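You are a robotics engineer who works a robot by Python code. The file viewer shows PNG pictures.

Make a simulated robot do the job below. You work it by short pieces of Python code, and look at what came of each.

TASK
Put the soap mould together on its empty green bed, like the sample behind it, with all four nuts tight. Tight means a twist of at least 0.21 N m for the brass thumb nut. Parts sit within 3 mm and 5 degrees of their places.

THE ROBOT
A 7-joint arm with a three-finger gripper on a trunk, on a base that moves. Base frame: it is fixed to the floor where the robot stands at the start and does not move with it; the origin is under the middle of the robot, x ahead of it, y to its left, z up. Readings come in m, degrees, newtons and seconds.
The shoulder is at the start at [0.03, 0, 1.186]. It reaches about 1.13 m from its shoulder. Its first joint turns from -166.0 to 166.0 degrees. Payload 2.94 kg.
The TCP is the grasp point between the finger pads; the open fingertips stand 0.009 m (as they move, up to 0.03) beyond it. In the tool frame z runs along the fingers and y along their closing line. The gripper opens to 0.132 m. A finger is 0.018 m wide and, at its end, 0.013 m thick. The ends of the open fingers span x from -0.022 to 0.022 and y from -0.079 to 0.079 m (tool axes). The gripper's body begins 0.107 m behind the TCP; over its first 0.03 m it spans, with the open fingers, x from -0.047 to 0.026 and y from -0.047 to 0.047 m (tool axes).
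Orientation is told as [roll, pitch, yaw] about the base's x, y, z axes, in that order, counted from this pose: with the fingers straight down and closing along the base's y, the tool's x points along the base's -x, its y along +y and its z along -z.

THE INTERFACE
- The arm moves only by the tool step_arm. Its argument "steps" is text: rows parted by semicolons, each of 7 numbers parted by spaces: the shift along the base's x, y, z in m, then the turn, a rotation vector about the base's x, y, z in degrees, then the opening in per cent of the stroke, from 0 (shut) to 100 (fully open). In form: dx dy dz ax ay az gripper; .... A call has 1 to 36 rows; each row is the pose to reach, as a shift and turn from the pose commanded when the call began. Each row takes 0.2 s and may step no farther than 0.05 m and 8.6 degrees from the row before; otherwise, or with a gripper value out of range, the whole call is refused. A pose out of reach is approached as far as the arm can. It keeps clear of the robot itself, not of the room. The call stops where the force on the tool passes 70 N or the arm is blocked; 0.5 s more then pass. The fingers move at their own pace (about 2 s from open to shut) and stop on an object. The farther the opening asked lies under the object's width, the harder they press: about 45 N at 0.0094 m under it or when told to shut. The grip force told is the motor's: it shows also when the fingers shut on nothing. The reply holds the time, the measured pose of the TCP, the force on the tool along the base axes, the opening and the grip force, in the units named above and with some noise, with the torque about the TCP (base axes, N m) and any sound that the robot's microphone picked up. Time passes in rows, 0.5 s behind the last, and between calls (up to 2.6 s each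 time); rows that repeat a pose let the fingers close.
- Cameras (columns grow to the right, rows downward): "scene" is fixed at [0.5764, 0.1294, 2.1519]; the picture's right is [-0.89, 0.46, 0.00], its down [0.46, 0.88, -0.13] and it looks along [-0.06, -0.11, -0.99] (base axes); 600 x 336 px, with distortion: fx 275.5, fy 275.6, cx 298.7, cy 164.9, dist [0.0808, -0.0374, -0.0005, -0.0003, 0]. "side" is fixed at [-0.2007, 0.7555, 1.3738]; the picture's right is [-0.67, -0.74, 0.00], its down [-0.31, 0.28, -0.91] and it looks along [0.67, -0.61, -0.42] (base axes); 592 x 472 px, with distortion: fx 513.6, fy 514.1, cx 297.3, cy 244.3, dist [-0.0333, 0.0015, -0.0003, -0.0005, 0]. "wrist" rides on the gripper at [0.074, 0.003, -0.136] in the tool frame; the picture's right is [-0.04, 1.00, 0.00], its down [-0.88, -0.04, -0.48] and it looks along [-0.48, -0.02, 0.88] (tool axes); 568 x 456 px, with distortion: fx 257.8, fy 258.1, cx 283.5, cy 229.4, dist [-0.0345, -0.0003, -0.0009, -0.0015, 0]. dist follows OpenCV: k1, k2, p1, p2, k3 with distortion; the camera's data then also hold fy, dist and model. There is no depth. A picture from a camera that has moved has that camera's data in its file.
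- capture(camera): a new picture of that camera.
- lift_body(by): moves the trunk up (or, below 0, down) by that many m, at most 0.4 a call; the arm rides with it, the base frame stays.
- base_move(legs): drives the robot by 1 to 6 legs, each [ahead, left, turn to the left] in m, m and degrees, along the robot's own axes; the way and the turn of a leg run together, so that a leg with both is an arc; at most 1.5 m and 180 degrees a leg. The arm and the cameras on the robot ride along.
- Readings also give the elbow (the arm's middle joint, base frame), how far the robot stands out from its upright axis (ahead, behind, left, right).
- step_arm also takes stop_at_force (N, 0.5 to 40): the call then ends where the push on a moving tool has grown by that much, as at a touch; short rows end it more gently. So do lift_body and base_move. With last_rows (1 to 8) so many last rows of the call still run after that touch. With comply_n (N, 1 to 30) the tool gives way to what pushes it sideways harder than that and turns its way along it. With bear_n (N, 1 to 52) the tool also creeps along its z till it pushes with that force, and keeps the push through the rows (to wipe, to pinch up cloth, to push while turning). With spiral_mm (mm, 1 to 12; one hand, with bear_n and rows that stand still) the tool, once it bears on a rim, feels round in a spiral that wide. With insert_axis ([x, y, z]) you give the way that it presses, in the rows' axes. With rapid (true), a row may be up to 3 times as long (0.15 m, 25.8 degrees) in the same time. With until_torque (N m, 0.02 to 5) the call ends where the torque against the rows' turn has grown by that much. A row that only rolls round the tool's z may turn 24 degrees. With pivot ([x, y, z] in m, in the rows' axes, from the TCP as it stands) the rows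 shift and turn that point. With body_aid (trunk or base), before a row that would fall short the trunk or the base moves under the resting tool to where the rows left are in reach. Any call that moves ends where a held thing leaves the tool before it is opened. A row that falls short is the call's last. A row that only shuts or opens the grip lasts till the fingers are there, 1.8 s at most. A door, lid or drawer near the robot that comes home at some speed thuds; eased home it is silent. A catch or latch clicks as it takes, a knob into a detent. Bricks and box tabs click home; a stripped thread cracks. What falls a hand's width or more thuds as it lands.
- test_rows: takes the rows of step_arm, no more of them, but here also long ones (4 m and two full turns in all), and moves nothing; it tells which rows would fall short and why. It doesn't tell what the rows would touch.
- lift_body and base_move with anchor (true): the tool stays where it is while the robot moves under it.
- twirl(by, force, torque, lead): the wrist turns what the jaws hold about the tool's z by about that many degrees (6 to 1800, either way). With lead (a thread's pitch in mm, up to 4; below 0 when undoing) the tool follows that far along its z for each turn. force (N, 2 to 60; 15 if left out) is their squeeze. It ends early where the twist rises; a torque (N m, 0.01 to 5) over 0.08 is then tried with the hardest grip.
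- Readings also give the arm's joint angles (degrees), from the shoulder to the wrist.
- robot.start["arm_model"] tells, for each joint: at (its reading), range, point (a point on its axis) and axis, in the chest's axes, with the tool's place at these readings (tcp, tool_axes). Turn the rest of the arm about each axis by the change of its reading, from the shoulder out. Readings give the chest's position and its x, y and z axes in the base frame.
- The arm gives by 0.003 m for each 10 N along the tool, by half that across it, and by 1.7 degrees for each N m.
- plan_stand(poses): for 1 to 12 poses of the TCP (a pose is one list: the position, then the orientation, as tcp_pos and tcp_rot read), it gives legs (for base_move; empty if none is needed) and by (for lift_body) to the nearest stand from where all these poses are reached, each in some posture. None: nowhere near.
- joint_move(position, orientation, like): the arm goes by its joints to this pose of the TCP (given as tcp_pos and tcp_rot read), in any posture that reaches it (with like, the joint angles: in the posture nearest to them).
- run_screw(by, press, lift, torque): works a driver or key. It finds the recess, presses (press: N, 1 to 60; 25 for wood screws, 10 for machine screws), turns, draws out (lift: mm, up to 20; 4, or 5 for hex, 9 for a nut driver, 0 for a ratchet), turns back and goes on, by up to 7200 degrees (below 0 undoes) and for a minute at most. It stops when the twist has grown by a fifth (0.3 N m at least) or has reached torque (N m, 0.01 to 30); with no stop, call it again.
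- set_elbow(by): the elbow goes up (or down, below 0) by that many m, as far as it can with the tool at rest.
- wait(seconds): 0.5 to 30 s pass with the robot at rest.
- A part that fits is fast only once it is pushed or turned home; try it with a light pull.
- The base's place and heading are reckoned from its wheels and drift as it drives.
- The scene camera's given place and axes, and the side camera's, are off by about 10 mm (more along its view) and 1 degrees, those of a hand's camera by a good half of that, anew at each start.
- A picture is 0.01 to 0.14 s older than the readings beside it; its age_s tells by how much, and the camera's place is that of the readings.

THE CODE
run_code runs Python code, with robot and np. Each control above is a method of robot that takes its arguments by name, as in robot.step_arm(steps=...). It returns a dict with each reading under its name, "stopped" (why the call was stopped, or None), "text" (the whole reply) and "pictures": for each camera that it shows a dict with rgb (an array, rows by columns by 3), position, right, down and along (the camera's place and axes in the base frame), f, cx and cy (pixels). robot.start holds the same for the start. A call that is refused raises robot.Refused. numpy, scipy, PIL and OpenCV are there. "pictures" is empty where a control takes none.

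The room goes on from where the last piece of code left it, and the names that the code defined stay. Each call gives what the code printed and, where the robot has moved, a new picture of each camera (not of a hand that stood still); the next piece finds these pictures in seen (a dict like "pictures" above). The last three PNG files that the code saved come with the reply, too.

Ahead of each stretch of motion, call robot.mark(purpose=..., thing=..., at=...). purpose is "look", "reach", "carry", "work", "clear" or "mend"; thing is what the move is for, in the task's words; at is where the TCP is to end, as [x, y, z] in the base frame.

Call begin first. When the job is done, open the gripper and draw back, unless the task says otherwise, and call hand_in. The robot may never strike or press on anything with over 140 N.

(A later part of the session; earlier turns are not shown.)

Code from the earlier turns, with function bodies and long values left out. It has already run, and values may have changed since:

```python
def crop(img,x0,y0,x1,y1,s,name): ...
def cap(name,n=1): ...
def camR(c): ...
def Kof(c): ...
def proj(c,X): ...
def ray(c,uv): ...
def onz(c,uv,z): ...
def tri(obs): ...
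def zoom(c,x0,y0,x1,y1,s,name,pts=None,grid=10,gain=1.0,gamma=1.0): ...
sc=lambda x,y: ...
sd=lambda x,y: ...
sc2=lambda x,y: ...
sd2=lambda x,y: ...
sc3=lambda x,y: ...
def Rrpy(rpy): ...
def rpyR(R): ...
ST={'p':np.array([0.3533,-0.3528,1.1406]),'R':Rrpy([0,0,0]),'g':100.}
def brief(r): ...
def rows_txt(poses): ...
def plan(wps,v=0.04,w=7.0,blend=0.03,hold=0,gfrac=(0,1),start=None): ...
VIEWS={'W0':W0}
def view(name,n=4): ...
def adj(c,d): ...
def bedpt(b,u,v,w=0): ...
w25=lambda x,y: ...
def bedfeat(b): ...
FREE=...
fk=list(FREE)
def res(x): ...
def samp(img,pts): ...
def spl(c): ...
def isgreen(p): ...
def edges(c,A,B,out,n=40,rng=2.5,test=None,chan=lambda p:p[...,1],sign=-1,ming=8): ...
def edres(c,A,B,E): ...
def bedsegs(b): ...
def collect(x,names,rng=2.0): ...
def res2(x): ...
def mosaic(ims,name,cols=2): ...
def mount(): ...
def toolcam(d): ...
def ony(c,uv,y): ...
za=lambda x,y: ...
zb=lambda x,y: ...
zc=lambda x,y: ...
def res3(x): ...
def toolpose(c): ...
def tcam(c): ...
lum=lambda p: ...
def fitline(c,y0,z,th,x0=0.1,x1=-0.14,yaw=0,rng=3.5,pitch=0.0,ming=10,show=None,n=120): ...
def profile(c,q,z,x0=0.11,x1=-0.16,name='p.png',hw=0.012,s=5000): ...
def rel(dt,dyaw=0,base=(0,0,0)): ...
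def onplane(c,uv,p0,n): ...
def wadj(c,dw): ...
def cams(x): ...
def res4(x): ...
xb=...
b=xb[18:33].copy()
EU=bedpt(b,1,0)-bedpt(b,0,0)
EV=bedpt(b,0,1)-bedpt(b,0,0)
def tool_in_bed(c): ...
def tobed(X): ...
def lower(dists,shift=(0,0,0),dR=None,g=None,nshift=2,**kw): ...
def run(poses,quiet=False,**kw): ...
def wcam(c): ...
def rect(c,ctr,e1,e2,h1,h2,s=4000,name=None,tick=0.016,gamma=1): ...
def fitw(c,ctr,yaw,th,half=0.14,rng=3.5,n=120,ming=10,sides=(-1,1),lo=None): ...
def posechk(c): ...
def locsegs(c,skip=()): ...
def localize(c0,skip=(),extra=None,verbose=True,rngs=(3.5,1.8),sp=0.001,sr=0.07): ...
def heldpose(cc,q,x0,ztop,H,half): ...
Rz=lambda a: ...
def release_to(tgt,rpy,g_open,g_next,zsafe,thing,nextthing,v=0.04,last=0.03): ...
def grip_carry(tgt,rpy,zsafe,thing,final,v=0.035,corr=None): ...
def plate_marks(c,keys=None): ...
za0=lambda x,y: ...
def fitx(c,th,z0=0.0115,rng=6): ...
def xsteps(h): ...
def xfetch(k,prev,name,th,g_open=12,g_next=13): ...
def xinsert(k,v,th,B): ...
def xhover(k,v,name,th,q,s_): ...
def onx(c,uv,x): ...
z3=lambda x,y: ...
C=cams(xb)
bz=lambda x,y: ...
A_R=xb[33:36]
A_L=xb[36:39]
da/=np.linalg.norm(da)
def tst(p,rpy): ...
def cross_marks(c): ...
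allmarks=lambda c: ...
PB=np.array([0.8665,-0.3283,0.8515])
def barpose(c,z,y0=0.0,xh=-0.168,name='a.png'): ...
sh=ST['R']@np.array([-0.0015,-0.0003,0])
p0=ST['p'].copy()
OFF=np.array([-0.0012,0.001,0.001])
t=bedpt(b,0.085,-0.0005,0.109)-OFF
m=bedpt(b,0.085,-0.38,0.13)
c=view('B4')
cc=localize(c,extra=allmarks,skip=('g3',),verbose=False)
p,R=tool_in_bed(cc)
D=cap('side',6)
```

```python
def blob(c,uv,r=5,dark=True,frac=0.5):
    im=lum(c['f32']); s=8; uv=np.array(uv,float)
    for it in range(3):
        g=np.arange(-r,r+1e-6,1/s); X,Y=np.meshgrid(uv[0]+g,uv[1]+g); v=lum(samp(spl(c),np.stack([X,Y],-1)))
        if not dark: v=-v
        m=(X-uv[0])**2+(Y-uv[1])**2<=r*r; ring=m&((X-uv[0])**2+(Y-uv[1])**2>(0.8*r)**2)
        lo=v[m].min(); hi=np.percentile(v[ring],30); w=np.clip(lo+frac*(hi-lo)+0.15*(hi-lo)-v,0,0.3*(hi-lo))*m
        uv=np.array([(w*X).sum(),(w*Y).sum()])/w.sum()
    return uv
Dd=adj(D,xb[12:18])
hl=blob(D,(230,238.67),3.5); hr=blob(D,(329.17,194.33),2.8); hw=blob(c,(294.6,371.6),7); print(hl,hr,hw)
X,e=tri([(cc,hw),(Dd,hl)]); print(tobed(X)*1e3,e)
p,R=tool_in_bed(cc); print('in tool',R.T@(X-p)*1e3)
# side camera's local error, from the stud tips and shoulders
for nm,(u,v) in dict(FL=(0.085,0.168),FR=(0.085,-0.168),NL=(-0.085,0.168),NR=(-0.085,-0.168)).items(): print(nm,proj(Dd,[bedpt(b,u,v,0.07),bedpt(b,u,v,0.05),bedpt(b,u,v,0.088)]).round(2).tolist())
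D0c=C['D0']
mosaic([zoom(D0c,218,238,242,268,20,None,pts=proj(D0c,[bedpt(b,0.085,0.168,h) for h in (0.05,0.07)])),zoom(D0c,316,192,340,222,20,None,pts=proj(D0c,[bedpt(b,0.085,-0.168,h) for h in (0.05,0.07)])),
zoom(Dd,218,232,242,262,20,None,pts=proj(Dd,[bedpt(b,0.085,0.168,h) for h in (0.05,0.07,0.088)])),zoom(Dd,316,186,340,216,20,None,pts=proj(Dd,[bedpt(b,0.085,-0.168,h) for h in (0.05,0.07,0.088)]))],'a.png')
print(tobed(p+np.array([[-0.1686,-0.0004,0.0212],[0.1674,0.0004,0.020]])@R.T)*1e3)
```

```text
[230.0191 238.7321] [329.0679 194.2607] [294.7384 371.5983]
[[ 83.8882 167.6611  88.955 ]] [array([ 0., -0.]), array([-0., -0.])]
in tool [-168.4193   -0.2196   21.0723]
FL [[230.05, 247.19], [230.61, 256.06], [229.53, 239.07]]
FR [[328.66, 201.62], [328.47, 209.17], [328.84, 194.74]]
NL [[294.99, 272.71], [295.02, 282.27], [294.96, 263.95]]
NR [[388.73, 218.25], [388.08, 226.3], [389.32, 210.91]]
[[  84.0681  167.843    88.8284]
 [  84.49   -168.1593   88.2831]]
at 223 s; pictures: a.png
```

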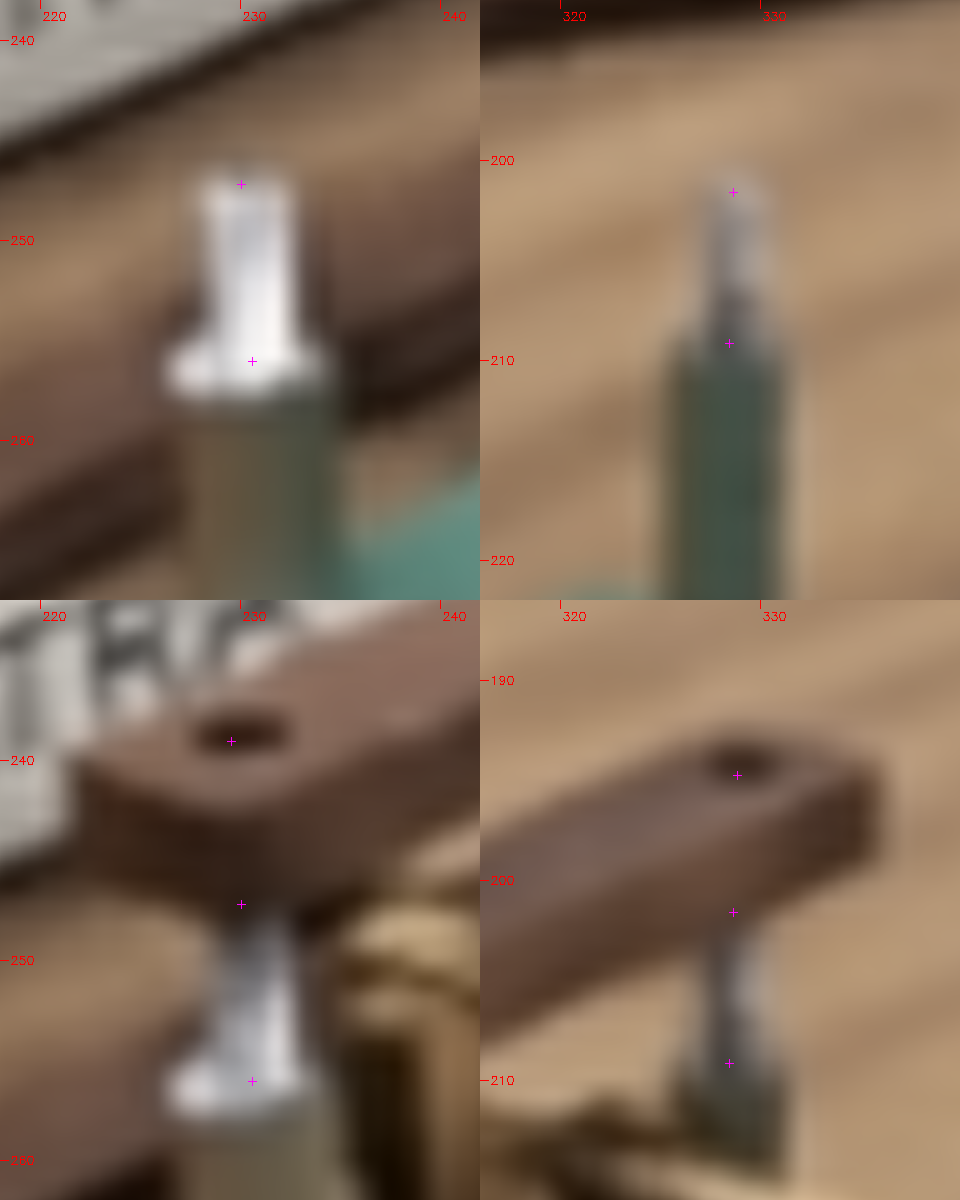

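```python
r=lower([0.002,0.004,0.006,0.008,0.010,0.0125,0.016,0.0195,0.0225,0.0245,0.0265,0.0285,0.0305,0.032],shift=EU*0.0007+EV*0.0002,dR=Rz(-0.04),nshift=1,stop_at_force=8)
c=view('B5'); posechk(c)
cc=localize(c,extra=allmarks,skip=('g3',),verbose=False); p,R=tool_in_bed(cc); print(tobed(p)*1e3,rpyR(R))
D=cap('side',6); zoom(D,205,170,415,335,6,'c.png')
```

```text
t=226.3 tcp_pos=[0.6076, 0.071, 0.943] tcp_rot=[-0.1, -0.4, 98.7] wrist_force=[-0.7, -0.4, -1.3] ft_torque=[0.01, 0.01, -0.04] finger_gap=0.024 grasp_force=44.8 stopped=stopped in row 14: the force on the tool changed by as much as was asked; the commanded pose now lies on the row's line, as far along as the tool got
   | joints allow a turn about the tool's z of: [270.0, -70.0]
cam-pose [0.6067 0.0724 0.9452] [-0.0659 -0.2638 98.6572] off [-0.2343 -0.396   3.2443] [ 0.6169 -1.786   1.    ]
[[86.2227 -0.613  84.1607]] [ 0.035  -0.263  98.9084]
at 226 s; pictures: scene, wrist, side, c.png
```

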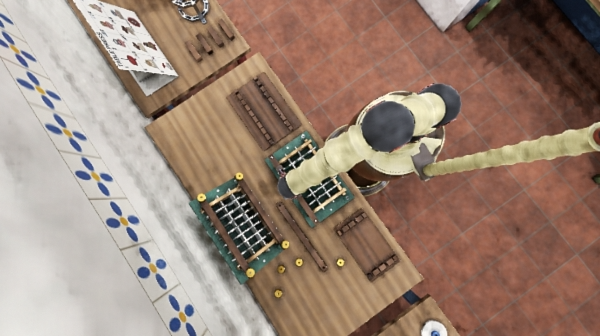

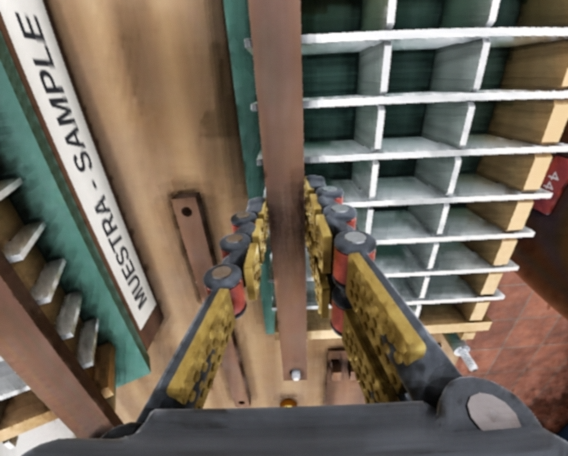

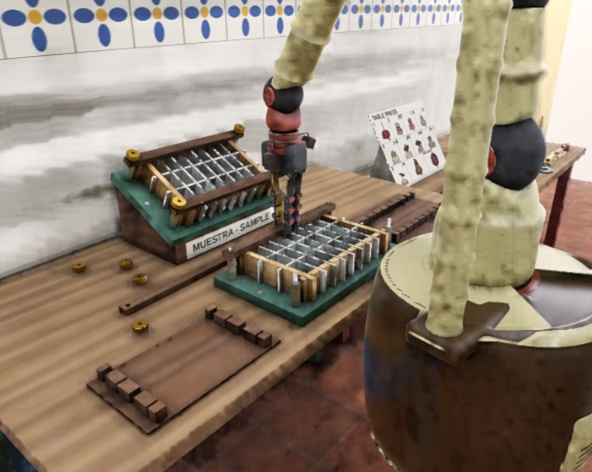

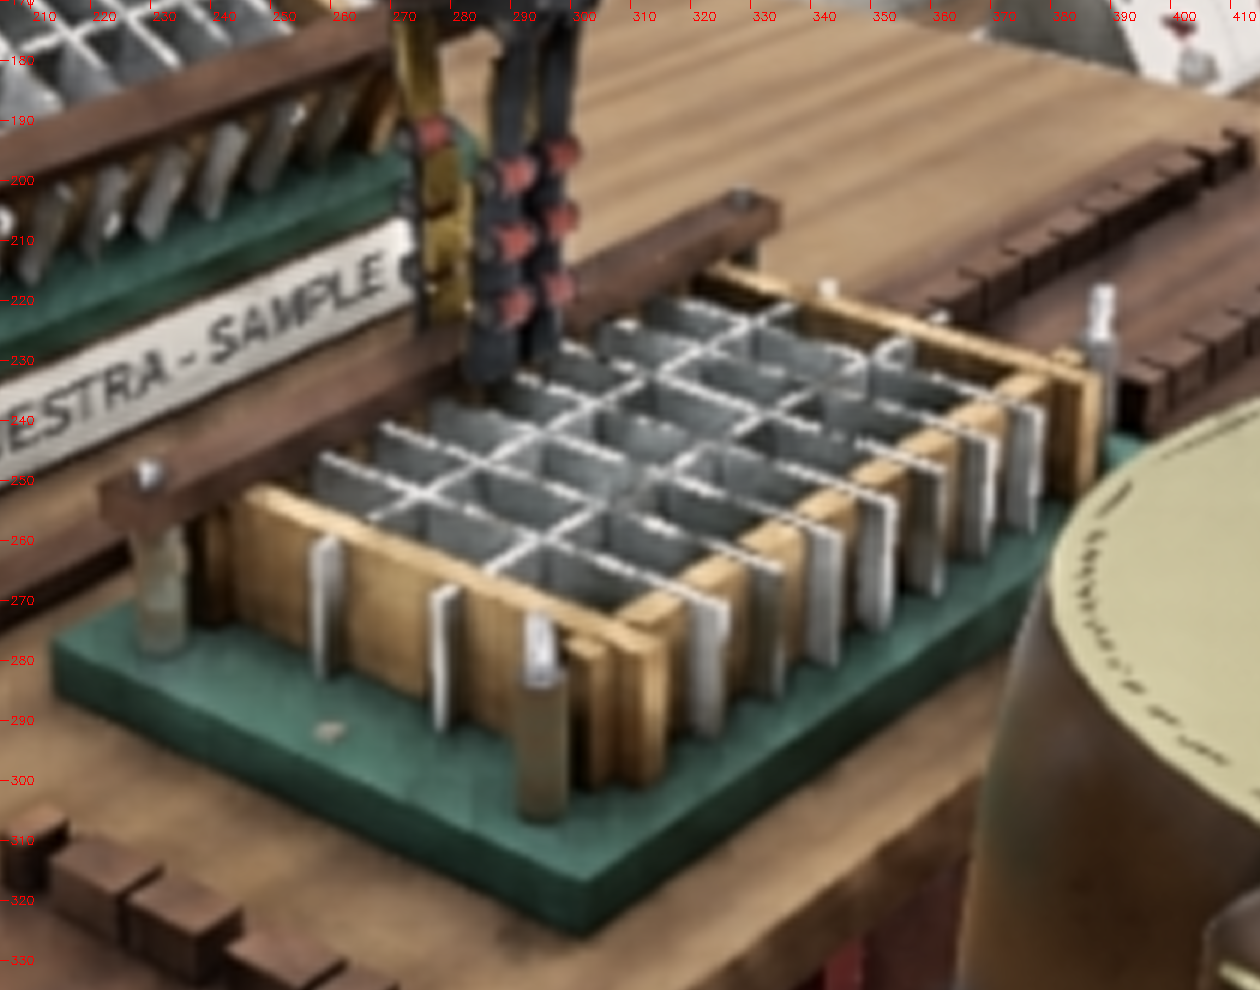

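```python
PA=(A_R+A_L)/2+da*0.045; PA[2]=0.8515; yawA=np.degrees(np.arctan2(-da[0],da[1])); print(PA,yawA)
OFF=np.array([-0.0005,-0.0003,0.001])
r=release_to(PA+[0,0,0.052],[0,0,90+yawA],30,30,0.985,'first clamp bar','second clamp bar',last=0.035)
c=view('B6'); posechk(c)
barpose(c,0.052)
D=cap('side',4); zoom(D,100,100,300,320,5,'c.png')
```

```text
[0.6607 0.3226 0.8515] 9.672246108633091
open 0.0399 [0.4, -0.5, -0.2] None
t=229.8 tcp_pos=[0.6606, 0.3223, 0.9051] tcp_rot=[0.2, 0.0, 99.6] wrist_force=[0.2, -0.5, 0.6] ft_torque=[0.02, 0.01, -0.02] finger_gap=0.0399 grasp_force=0.1 stopped=None
   | joints allow a turn about the tool's z of: [240.0, -90.0]
cam-pose [0.661  0.3239 0.9053] [ 0.1689 -0.1058 99.7627] off [-0.1664  0.9295  2.8263] [-0.6035 -0.6357  2.6   ]
at 230 s; pictures: scene, wrist, side, a.png, c.png
```

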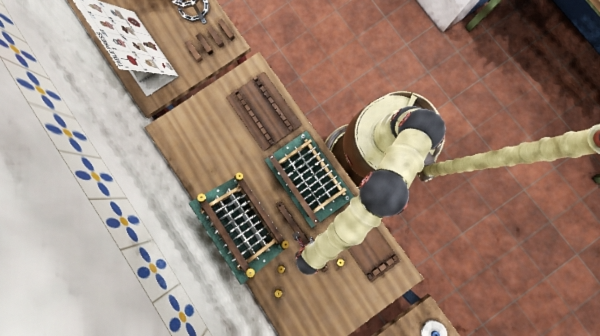

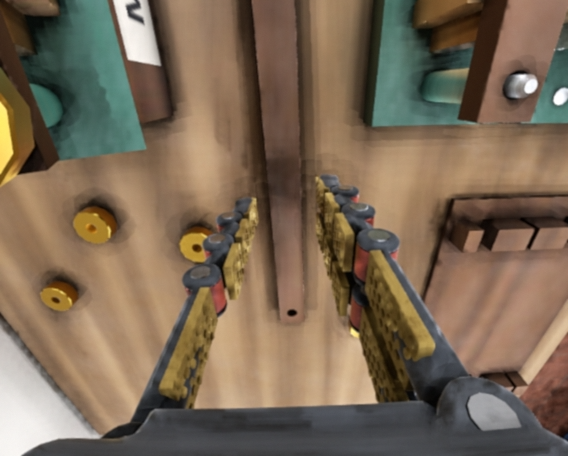

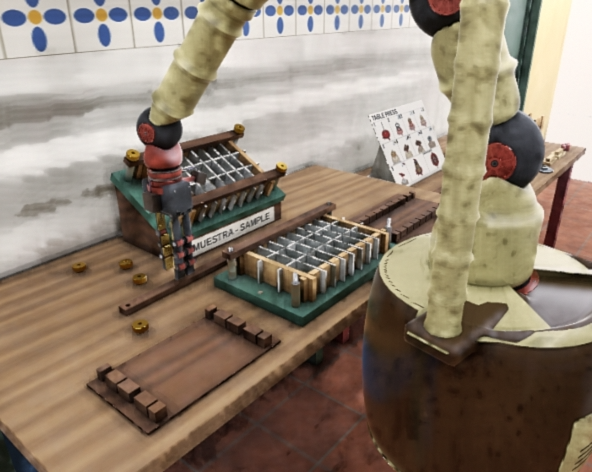

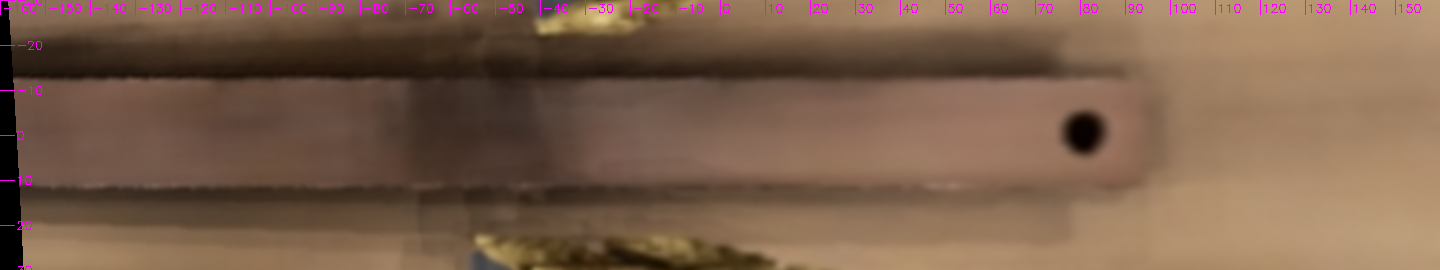

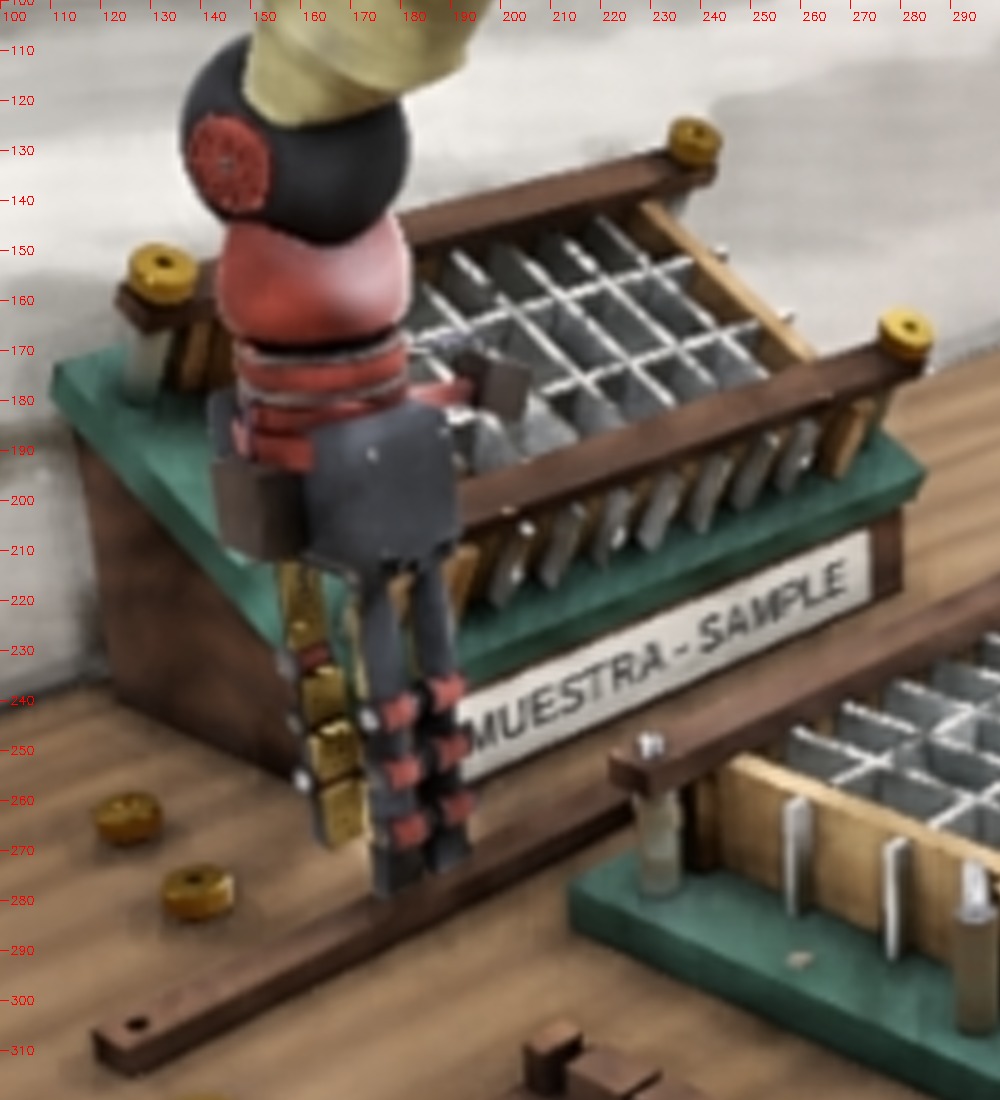

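```python
sh=ST['R']@np.array([0,-0.0005,0])
r=lower([0.005,0.010,0.015,0.020,0.025,0.029,0.0322,0.0322],shift=sh,stop_at_force=6)
assert r['stopped'] is None
r=run([(ST['p'].copy(),ST['R'],0)])
if r['grasp_force']<35: r=robot.wait(seconds=0.5); ST['r']=r
assert 0.022<r['finger_gap']<0.026
c=view('B7'); posechk(c); barpose(c,0.0205,name='b.png')
p,R=toolpose(c); zt=(p[2]+r['tcp_pos'][2])/2-0.8513
hw=blob(c,proj(tcam(c),[-0.123,0,zt])[0],8); Xh=onz(tcam(c),hw,zt)[0]; print('hole in tool',Xh)
assert abs(Xh[0]+0.123)<0.005
p0=ST['p'].copy(); OFF=np.array([-0.0008,-0.0005,0.0012])
vh=0.168+Xh[0]
t=bedpt(b,-0.085,vh,0.109)-OFF
robot.mark(purpose='carry',thing='second clamp bar',at=bedpt(b,-0.085,vh,0.083).tolist())
r=run(plan([([p0[0]-0.002,p0[1],0.995],None,0),([t[0],t[1],0.995],[0,0,98.65],0),(t,None,0)],hold=1,blend=0.03,v=0.035))
c=view('B8'); posechk(c)
barpose(c,zt)
cc=localize(c,extra=lambda c:plate_marks(c,('g1','g2'))+cross_marks(c),skip=('g3',),verbose=False); p,R=tool_in_bed(cc); print(tobed(p)*1e3,rpyR(R))
D=cap('side',6); zoom(D,205,170,415,335,6,'c.png')
```

```text
t=231.7 tcp_pos=[0.6605, 0.3211, 0.8716] tcp_rot=[0.2, -0.1, 99.6] wrist_force=[-0.3, -0.6, -0.5] ft_torque=[0.0, 0.02, 0.04] finger_gap=0.0399 grasp_force=0.0 stopped=None
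   | joints allow a turn about the tool's z of: [240.0, -90.0]
t=233.1 tcp_pos=[0.6609, 0.3211, 0.8718] tcp_rot=[0.2, 0.0, 99.6] wrist_force=[0.6, -0.2, -0.2] ft_torque=[0.06, 0.0, -0.03] finger_gap=0.024 grasp_force=44.2 stopped=None
   | mean force: [0.02, 0.24, 0.21]
   | joints allow a turn about the tool's z of: [240.0, -90.0]
cam-pose [0.6599 0.3224 0.8727] [ 0.377  -0.1589 99.6763] off [-1.7589 -0.5989  2.3845] [-0.7964 -1.9197  1.5   ]
hole in tool [-0.1232 -0.0001  0.0209]
t=236.8 tcp_pos=[0.4299, 0.0923, 0.9705] tcp_rot=[0.2, 0.0, 98.8] wrist_force=[0.4, -1.2, 0.2] ft_torque=[0.06, -0.01, 0.02] finger_gap=0.024 grasp_force=45.1 stopped=None
   | joints allow a turn about the tool's z of: [260.0, -80.0]
cam-pose [0.4296 0.0917 0.9694] [ 0.1424 -0.0172 98.7752] off [-1.4415 -1.4225  1.8303] [-1.1373 -0.8412  2.9165]
[[-86.8538  45.615  110.8197]] [ 0.1441  0.054  99.002 ]
at 237 s; pictures: scene, wrist, side, b.png, a.png, c.png
```

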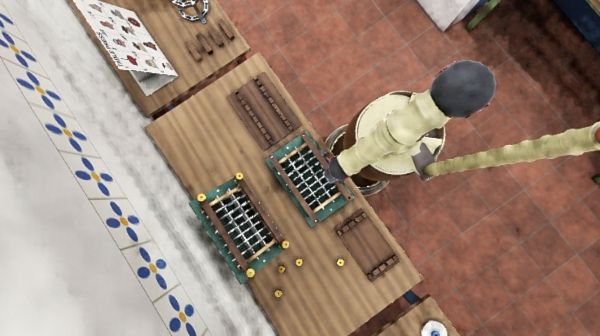

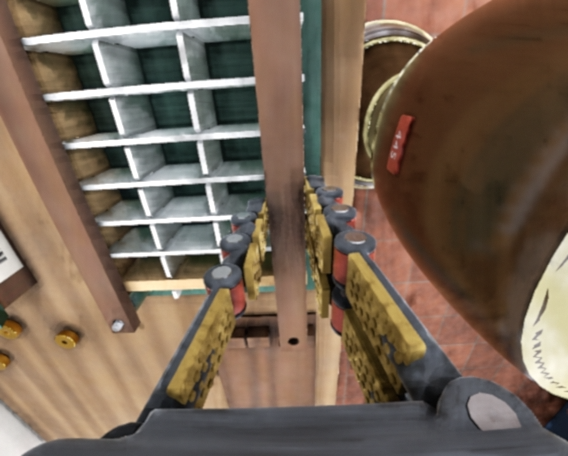

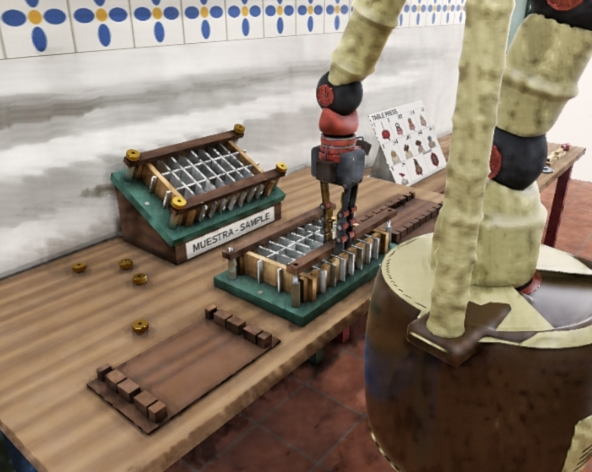

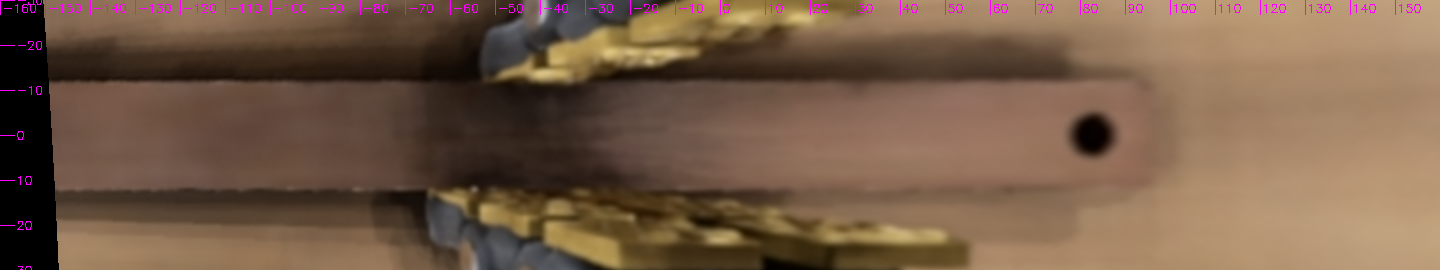

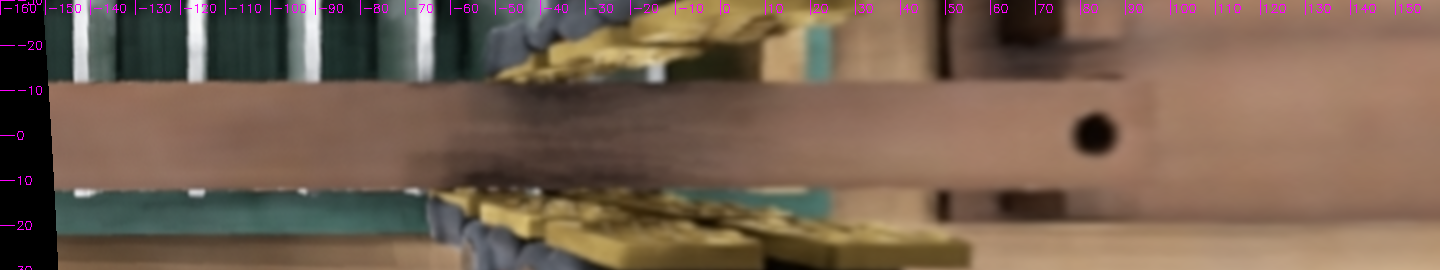

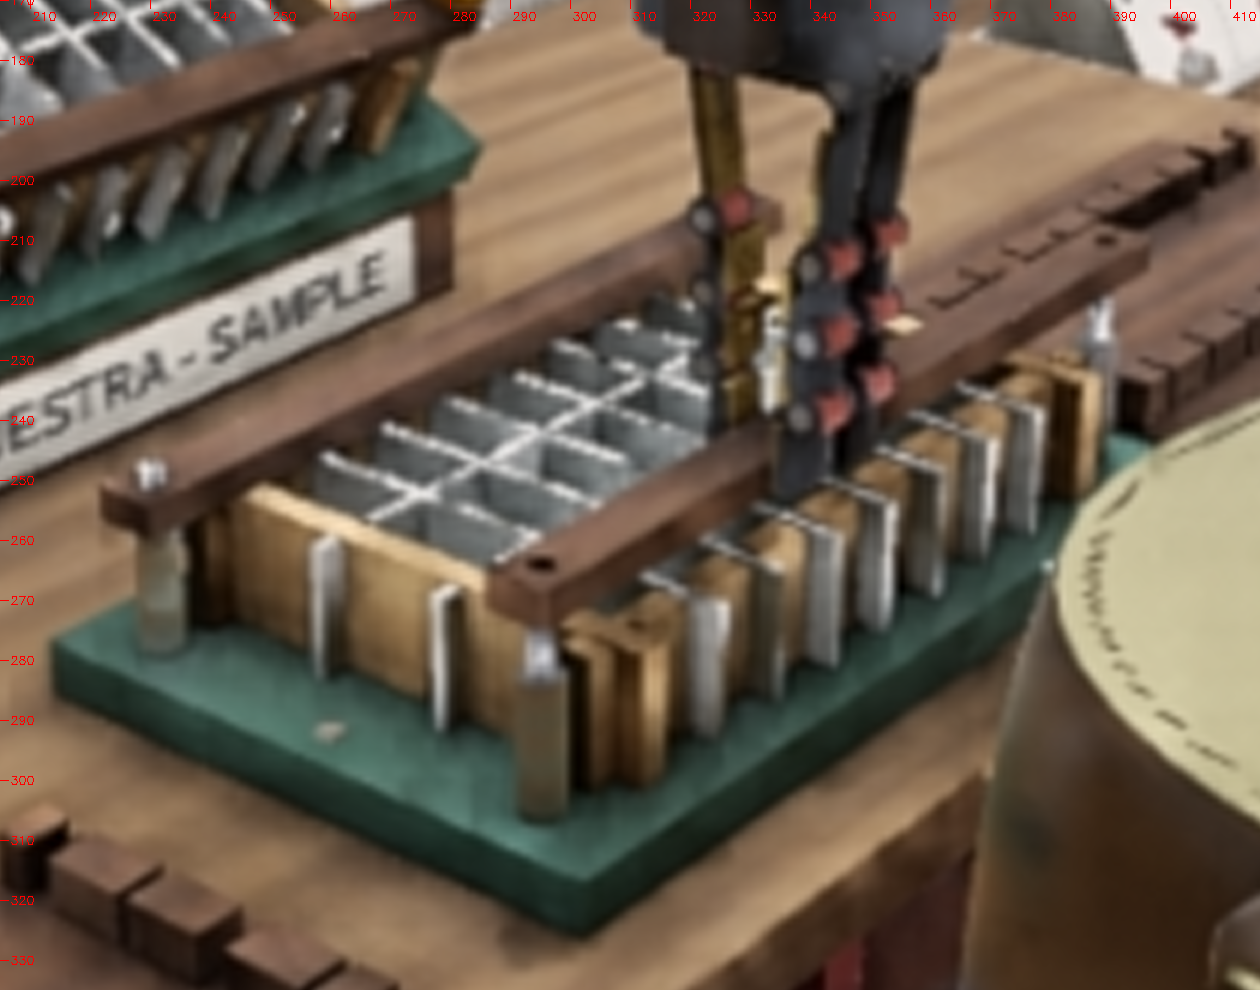

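```python
Dd=adj(D,xb[12:18])
hl=blob(D,(205+541/6,170+564/6),3.8); hr=blob(D,(205+1106/6,170+241/6),2.8); hw=blob(c,(293.5,341.3),8); print(hl,hr,hw)
X,e=tri([(cc,hw),(Dd,hl)]); print(tobed(X)*1e3,e); print('in tool',R.T@(X-p)*1e3)
H=tobed(p+np.array([[-0.1232,-0.0002,0.0209],[0.2128,0.0005,0.0205]])@R.T); print(H*1e3)
print(proj(Dd,[bedpt(b,*h) for h in H]),proj(Dd,[bedpt(b,-0.085,v,0.09) for v in (0.168,-0.168)]))
mosaic([zoom(D0c,283,262,307,292,20,None,pts=proj(D0c,[bedpt(b,-0.085,0.168,h) for h in (0.05,0.07)])),zoom(D0c,376,205,400,235,20,None,pts=proj(D0c,[bedpt(b,-0.085,-0.168,h) for h in (0.05,0.07)]))],'a.png')
```

```text
[295.2643 264.0221] [389.4755 209.5496] [292.9807 340.9119]
[[-87.2668 169.6636  89.1744]] [array([-0.1,  0.1]), array([0.1, 0. ])]
in tool [-124.0692   -0.3668   21.5276]
[[ -87.427   168.794    89.8032]
 [ -86.1604 -167.2038   90.5214]]
[[295.7145 263.6125]
 [389.6712 210.0928]] [[294.9591 262.9666]
 [389.3848 210.0882]]
at 237 s; pictures: a.png
```

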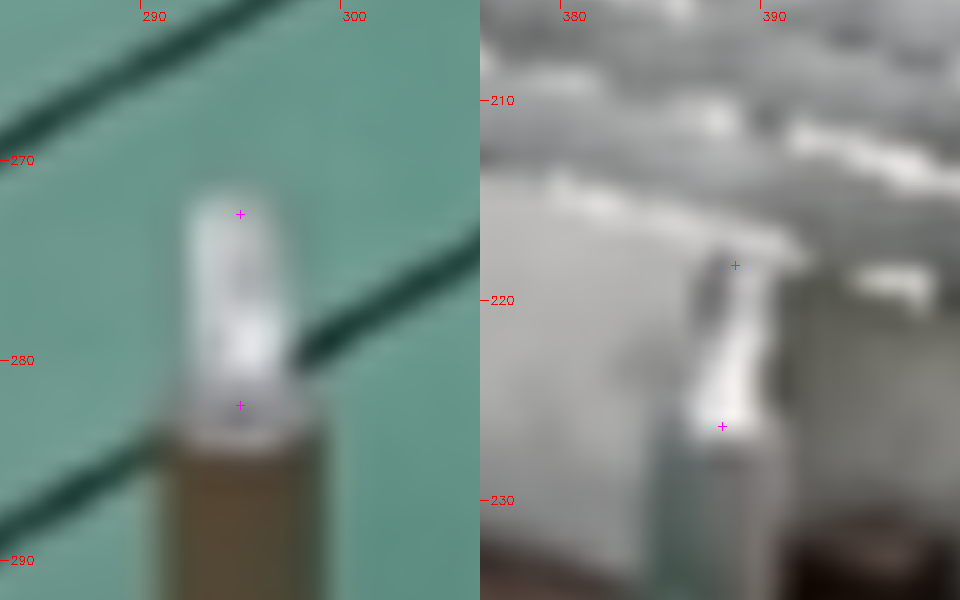

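```python
r=lower([0.001,0.003,0.005,0.007,0.009,0.011,0.0135,0.017,0.0205,0.0235,0.0255,0.0275,0.0295,0.0315,0.033],shift=EU*0.0015-EV*0.0009,dR=Rz(-0.17),nshift=1,stop_at_force=8)
c=view('B9'); posechk(c)
cc=localize(c,extra=lambda c:plate_marks(c,('g1','g2'))+cross_marks(c),skip=('g3',),verbose=False); p,R=tool_in_bed(cc); print(tobed(p)*1e3,rpyR(R))
D=cap('side',6); zoom(D,205,170,415,335,6,'c.png')
c6=localize(VIEWS['B6'],extra=None,verbose=True)
zoom(c6,470,50,568,135,10,'a.png',pts=proj(c6,[bedpt(b,0.085,0.168,h) for h in (0.05,0.063,0.07)]))
zoom(c6,20,190,230,330,6,'b.png',pts=proj(c6,[xb[33+3*i:36+3*i] for i in (2,3,4,5)]))
```

```text
t=240.1 tcp_pos=[0.4321, 0.0925, 0.945] tcp_rot=[0.3, 0.0, 98.7] wrist_force=[-1.3, 0.6, 1.4] ft_torque=[0.23, 0.07, -0.03] finger_gap=0.024 grasp_force=44.4 stopped=stopped in row 14: the force on the tool changed by as much as was asked; the commanded pose now lies on the row's line, as far along as the tool got
   | joints allow a turn about the tool's z of: [260.0, -80.0]
cam-pose [0.432  0.093  0.9439] [ 0.218  -0.049  98.6981] off [-0.6511  0.4997  0.0507] [-0.5558  0.0225  1.2   ]
[[-83.3409  45.2552  83.8622]] [ 0.2305  0.022  98.805 ]
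loc d [-0.04  0.24  0.03] [ 0.004 -0.002  0.024] ov:30/0.03
at 240 s; pictures: scene, wrist, side, c.png, a.png, b.png
```

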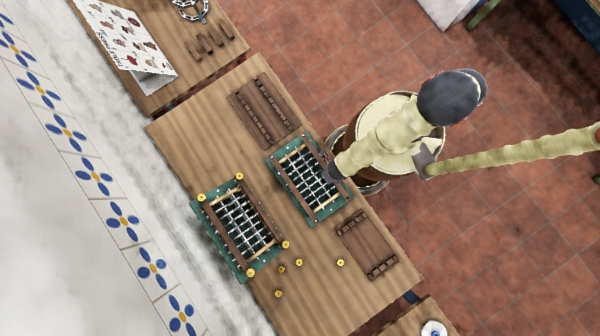

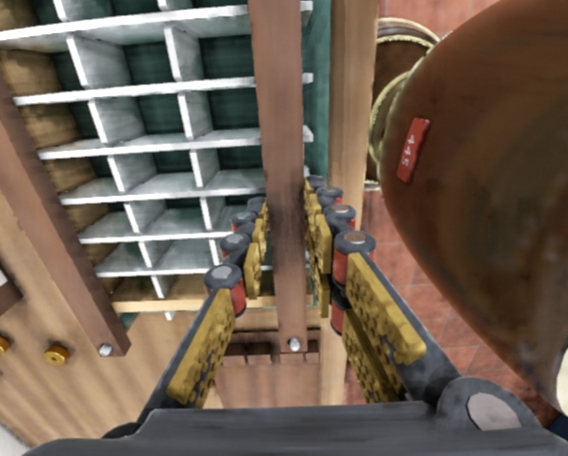

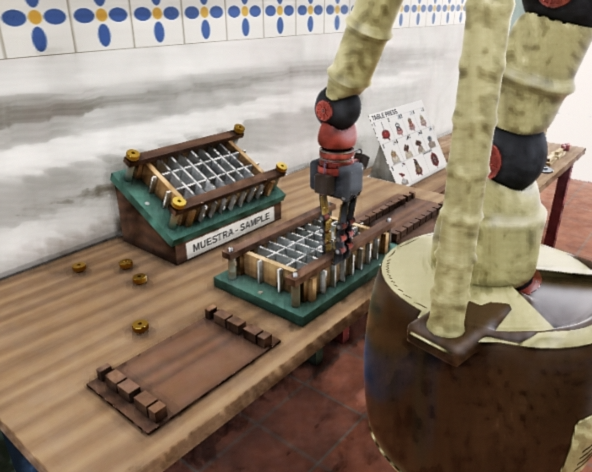

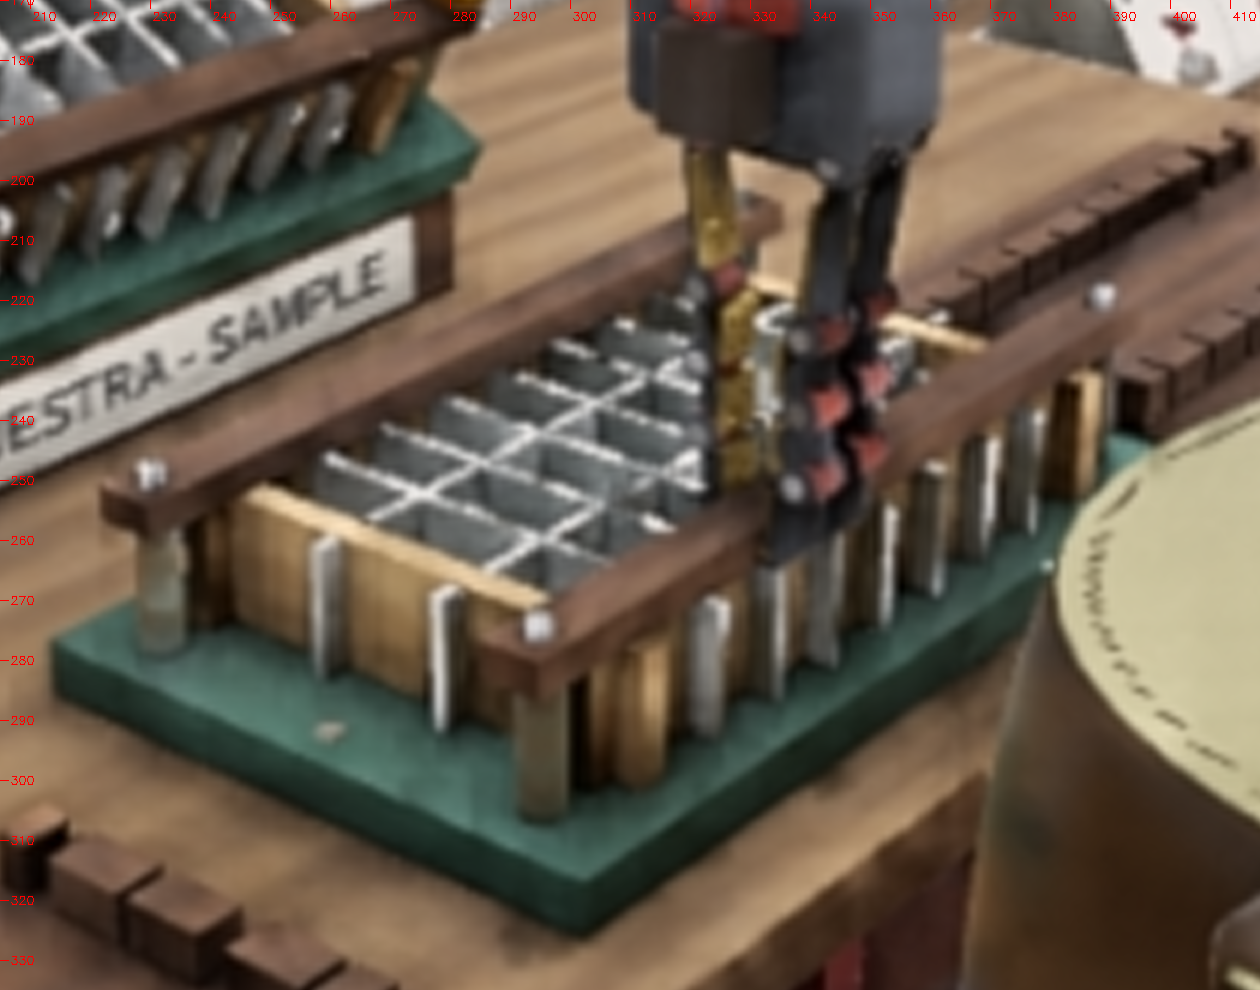

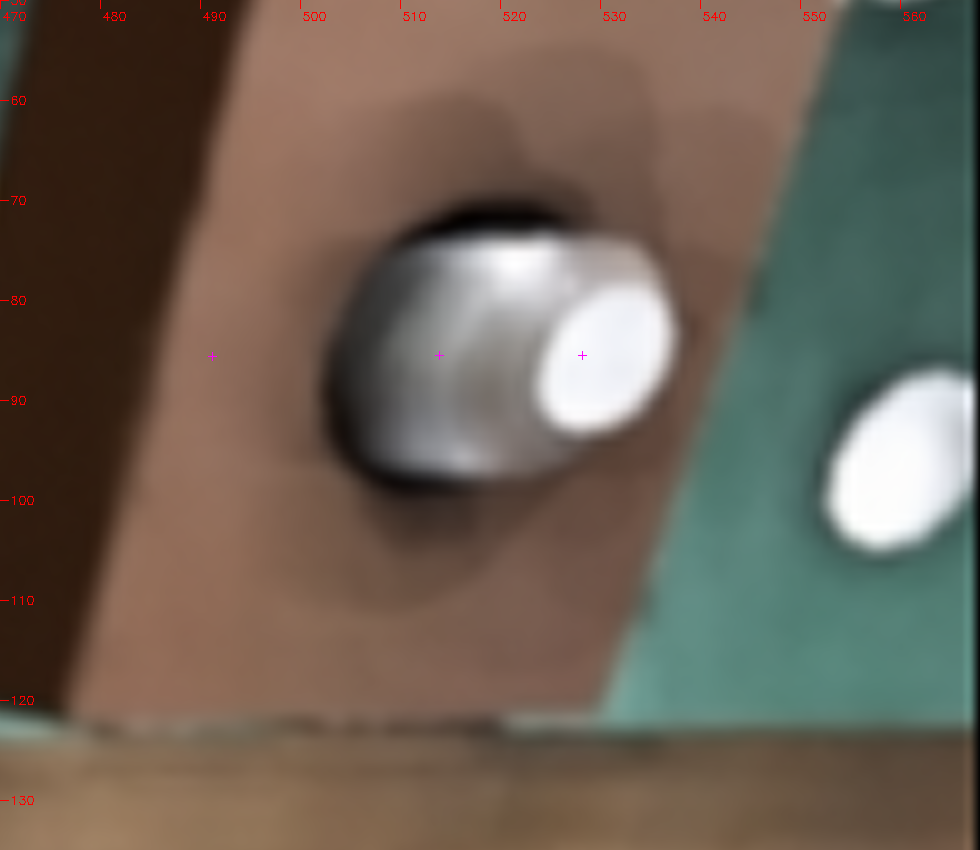

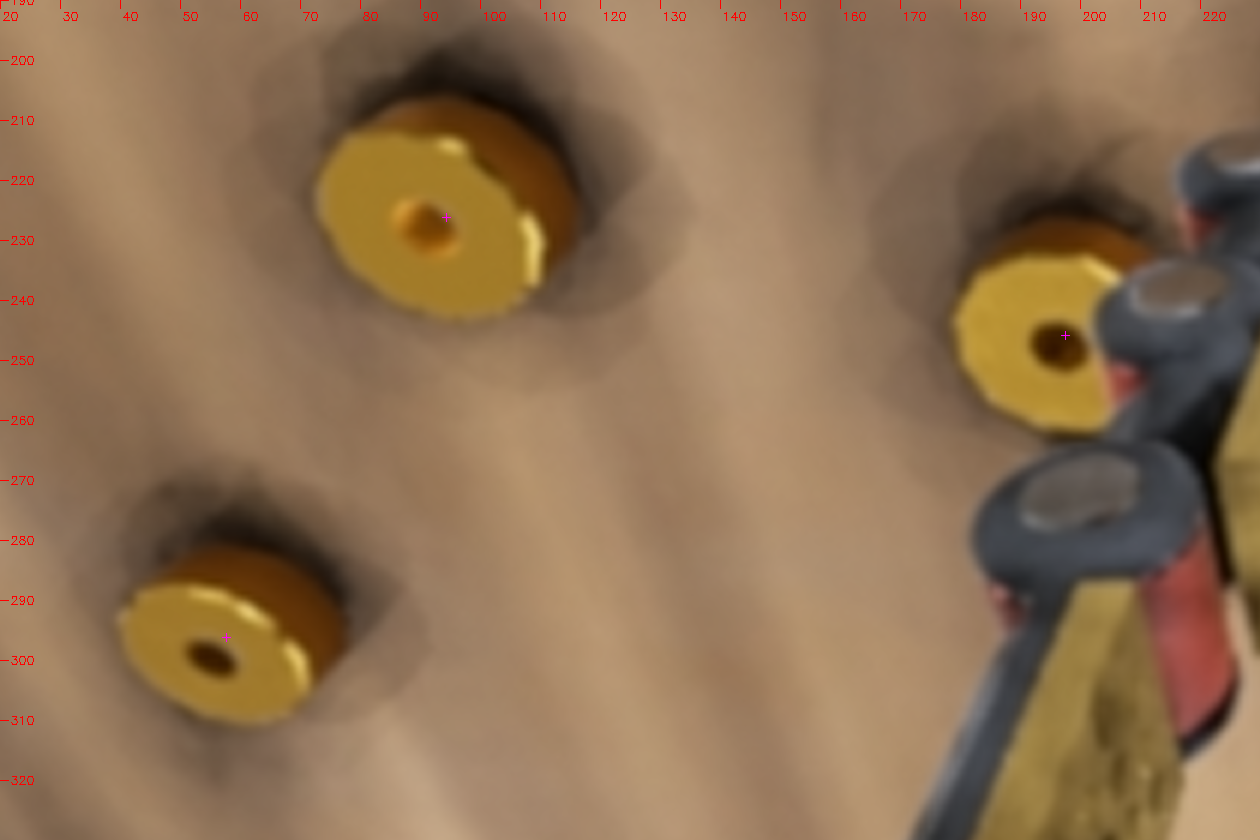

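```python
NUT={k:xb[33+3*i:36+3*i].copy() for i,k in enumerate(fk) if k.startswith('nut')}
for k,uv in dict(nutB=(196.5,247.7),nutC=(91,227.9),nutD=(55.2,299.8)).items():
    X,e=tri([(c6,np.array(uv))]+[(C[v],u) for v,u in FREE[k]]); print(k,NUT[k],X,e,onz(c6,uv,0.8535)); NUT[k]=(X+onz(c6,uv,0.8535)[0])/2
for k in NUT: NUT[k][2]=0.8535
OFF=np.array([-0.0008,-0.0003,0.0015])
def plan2(wps,**kw):
    """as plan, but for an upright tool with the yaw given as a plain number (may pass 180)"""
    y0=ST['yaw']; ys=[y0]+[w[1] for w in wps]; assert max(ys)-min(ys)<175
    return plan([(p,[0,0,y],g) for p,y,g in wps],**kw)
r=release_to(NUT['nutA']+[0,0,0.048],[0,0,180],30,32,0.985,'second clamp bar','brass thumb nut 1',last=0.035)
print(r['joint angles'])
c=view('N0'); posechk(c)
def nutpose(c,z,name='a.png',r=0.03):
    tc=tcam(c); rect(tc,[0,0,z],[0,1,0],[-1,0,0],r,r,s=12000,tick=0.005,name=name)
nutpose(c,0.048)
zoom(c,220,130,360,270,6,'b.png')
```

```text
nutB [0.729  0.3761 0.853 ] [0.729  0.3766 0.853 ] [array([ 1. , -1.4]), array([-0.1, -0. ]), array([-0.1,  0.1]), array([0.3, 0.6]), array([-0., -0.]), array([0.2, 0.6])] [[0.7298 0.3778 0.8535]]
nutC [0.8123 0.3667 0.8532] [0.8131 0.3669 0.8536] [array([ 2. , -1.4]), array([0.1, 0.1]), array([-0.3, -0.2]), array([-0.7,  0.2])] [[0.8152 0.3685 0.8535]]
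nutD [0.8695 0.4517 0.8517] [0.8688 0.4522 0.8534] [array([ 2.1, -1.9]), array([-0.3, -0.1]), array([-0.1, -0.1]), array([-0.2,  1.2])] [[0.8716 0.455  0.8535]]
open 0.0392 [-0.3, -0.4, 0.2] None
t=244.9 tcp_pos=[0.564, 0.4551, 0.8992] tcp_rot=[0.3, -0.2, 179.9] wrist_force=[0.0, 0.4, 0.0] ft_torque=[0.07, -0.05, -0.01] finger_gap=0.0421 grasp_force=0.0 stopped=None
   | joints allow a turn about the tool's z of: [310.0, -30.0]
[-42.8, 22.3, 35.7, 85.0, -0.1, 37.0, -137.1]
cam-pose [0.5642 0.4568 0.8992] [  0.3411  -0.1665 179.9262] off [ 0.0957 -0.5425 -0.8041] [-0.0544 -2.225  -0.8   ]
at 245 s; pictures: scene, wrist, side, a.png, b.png
```

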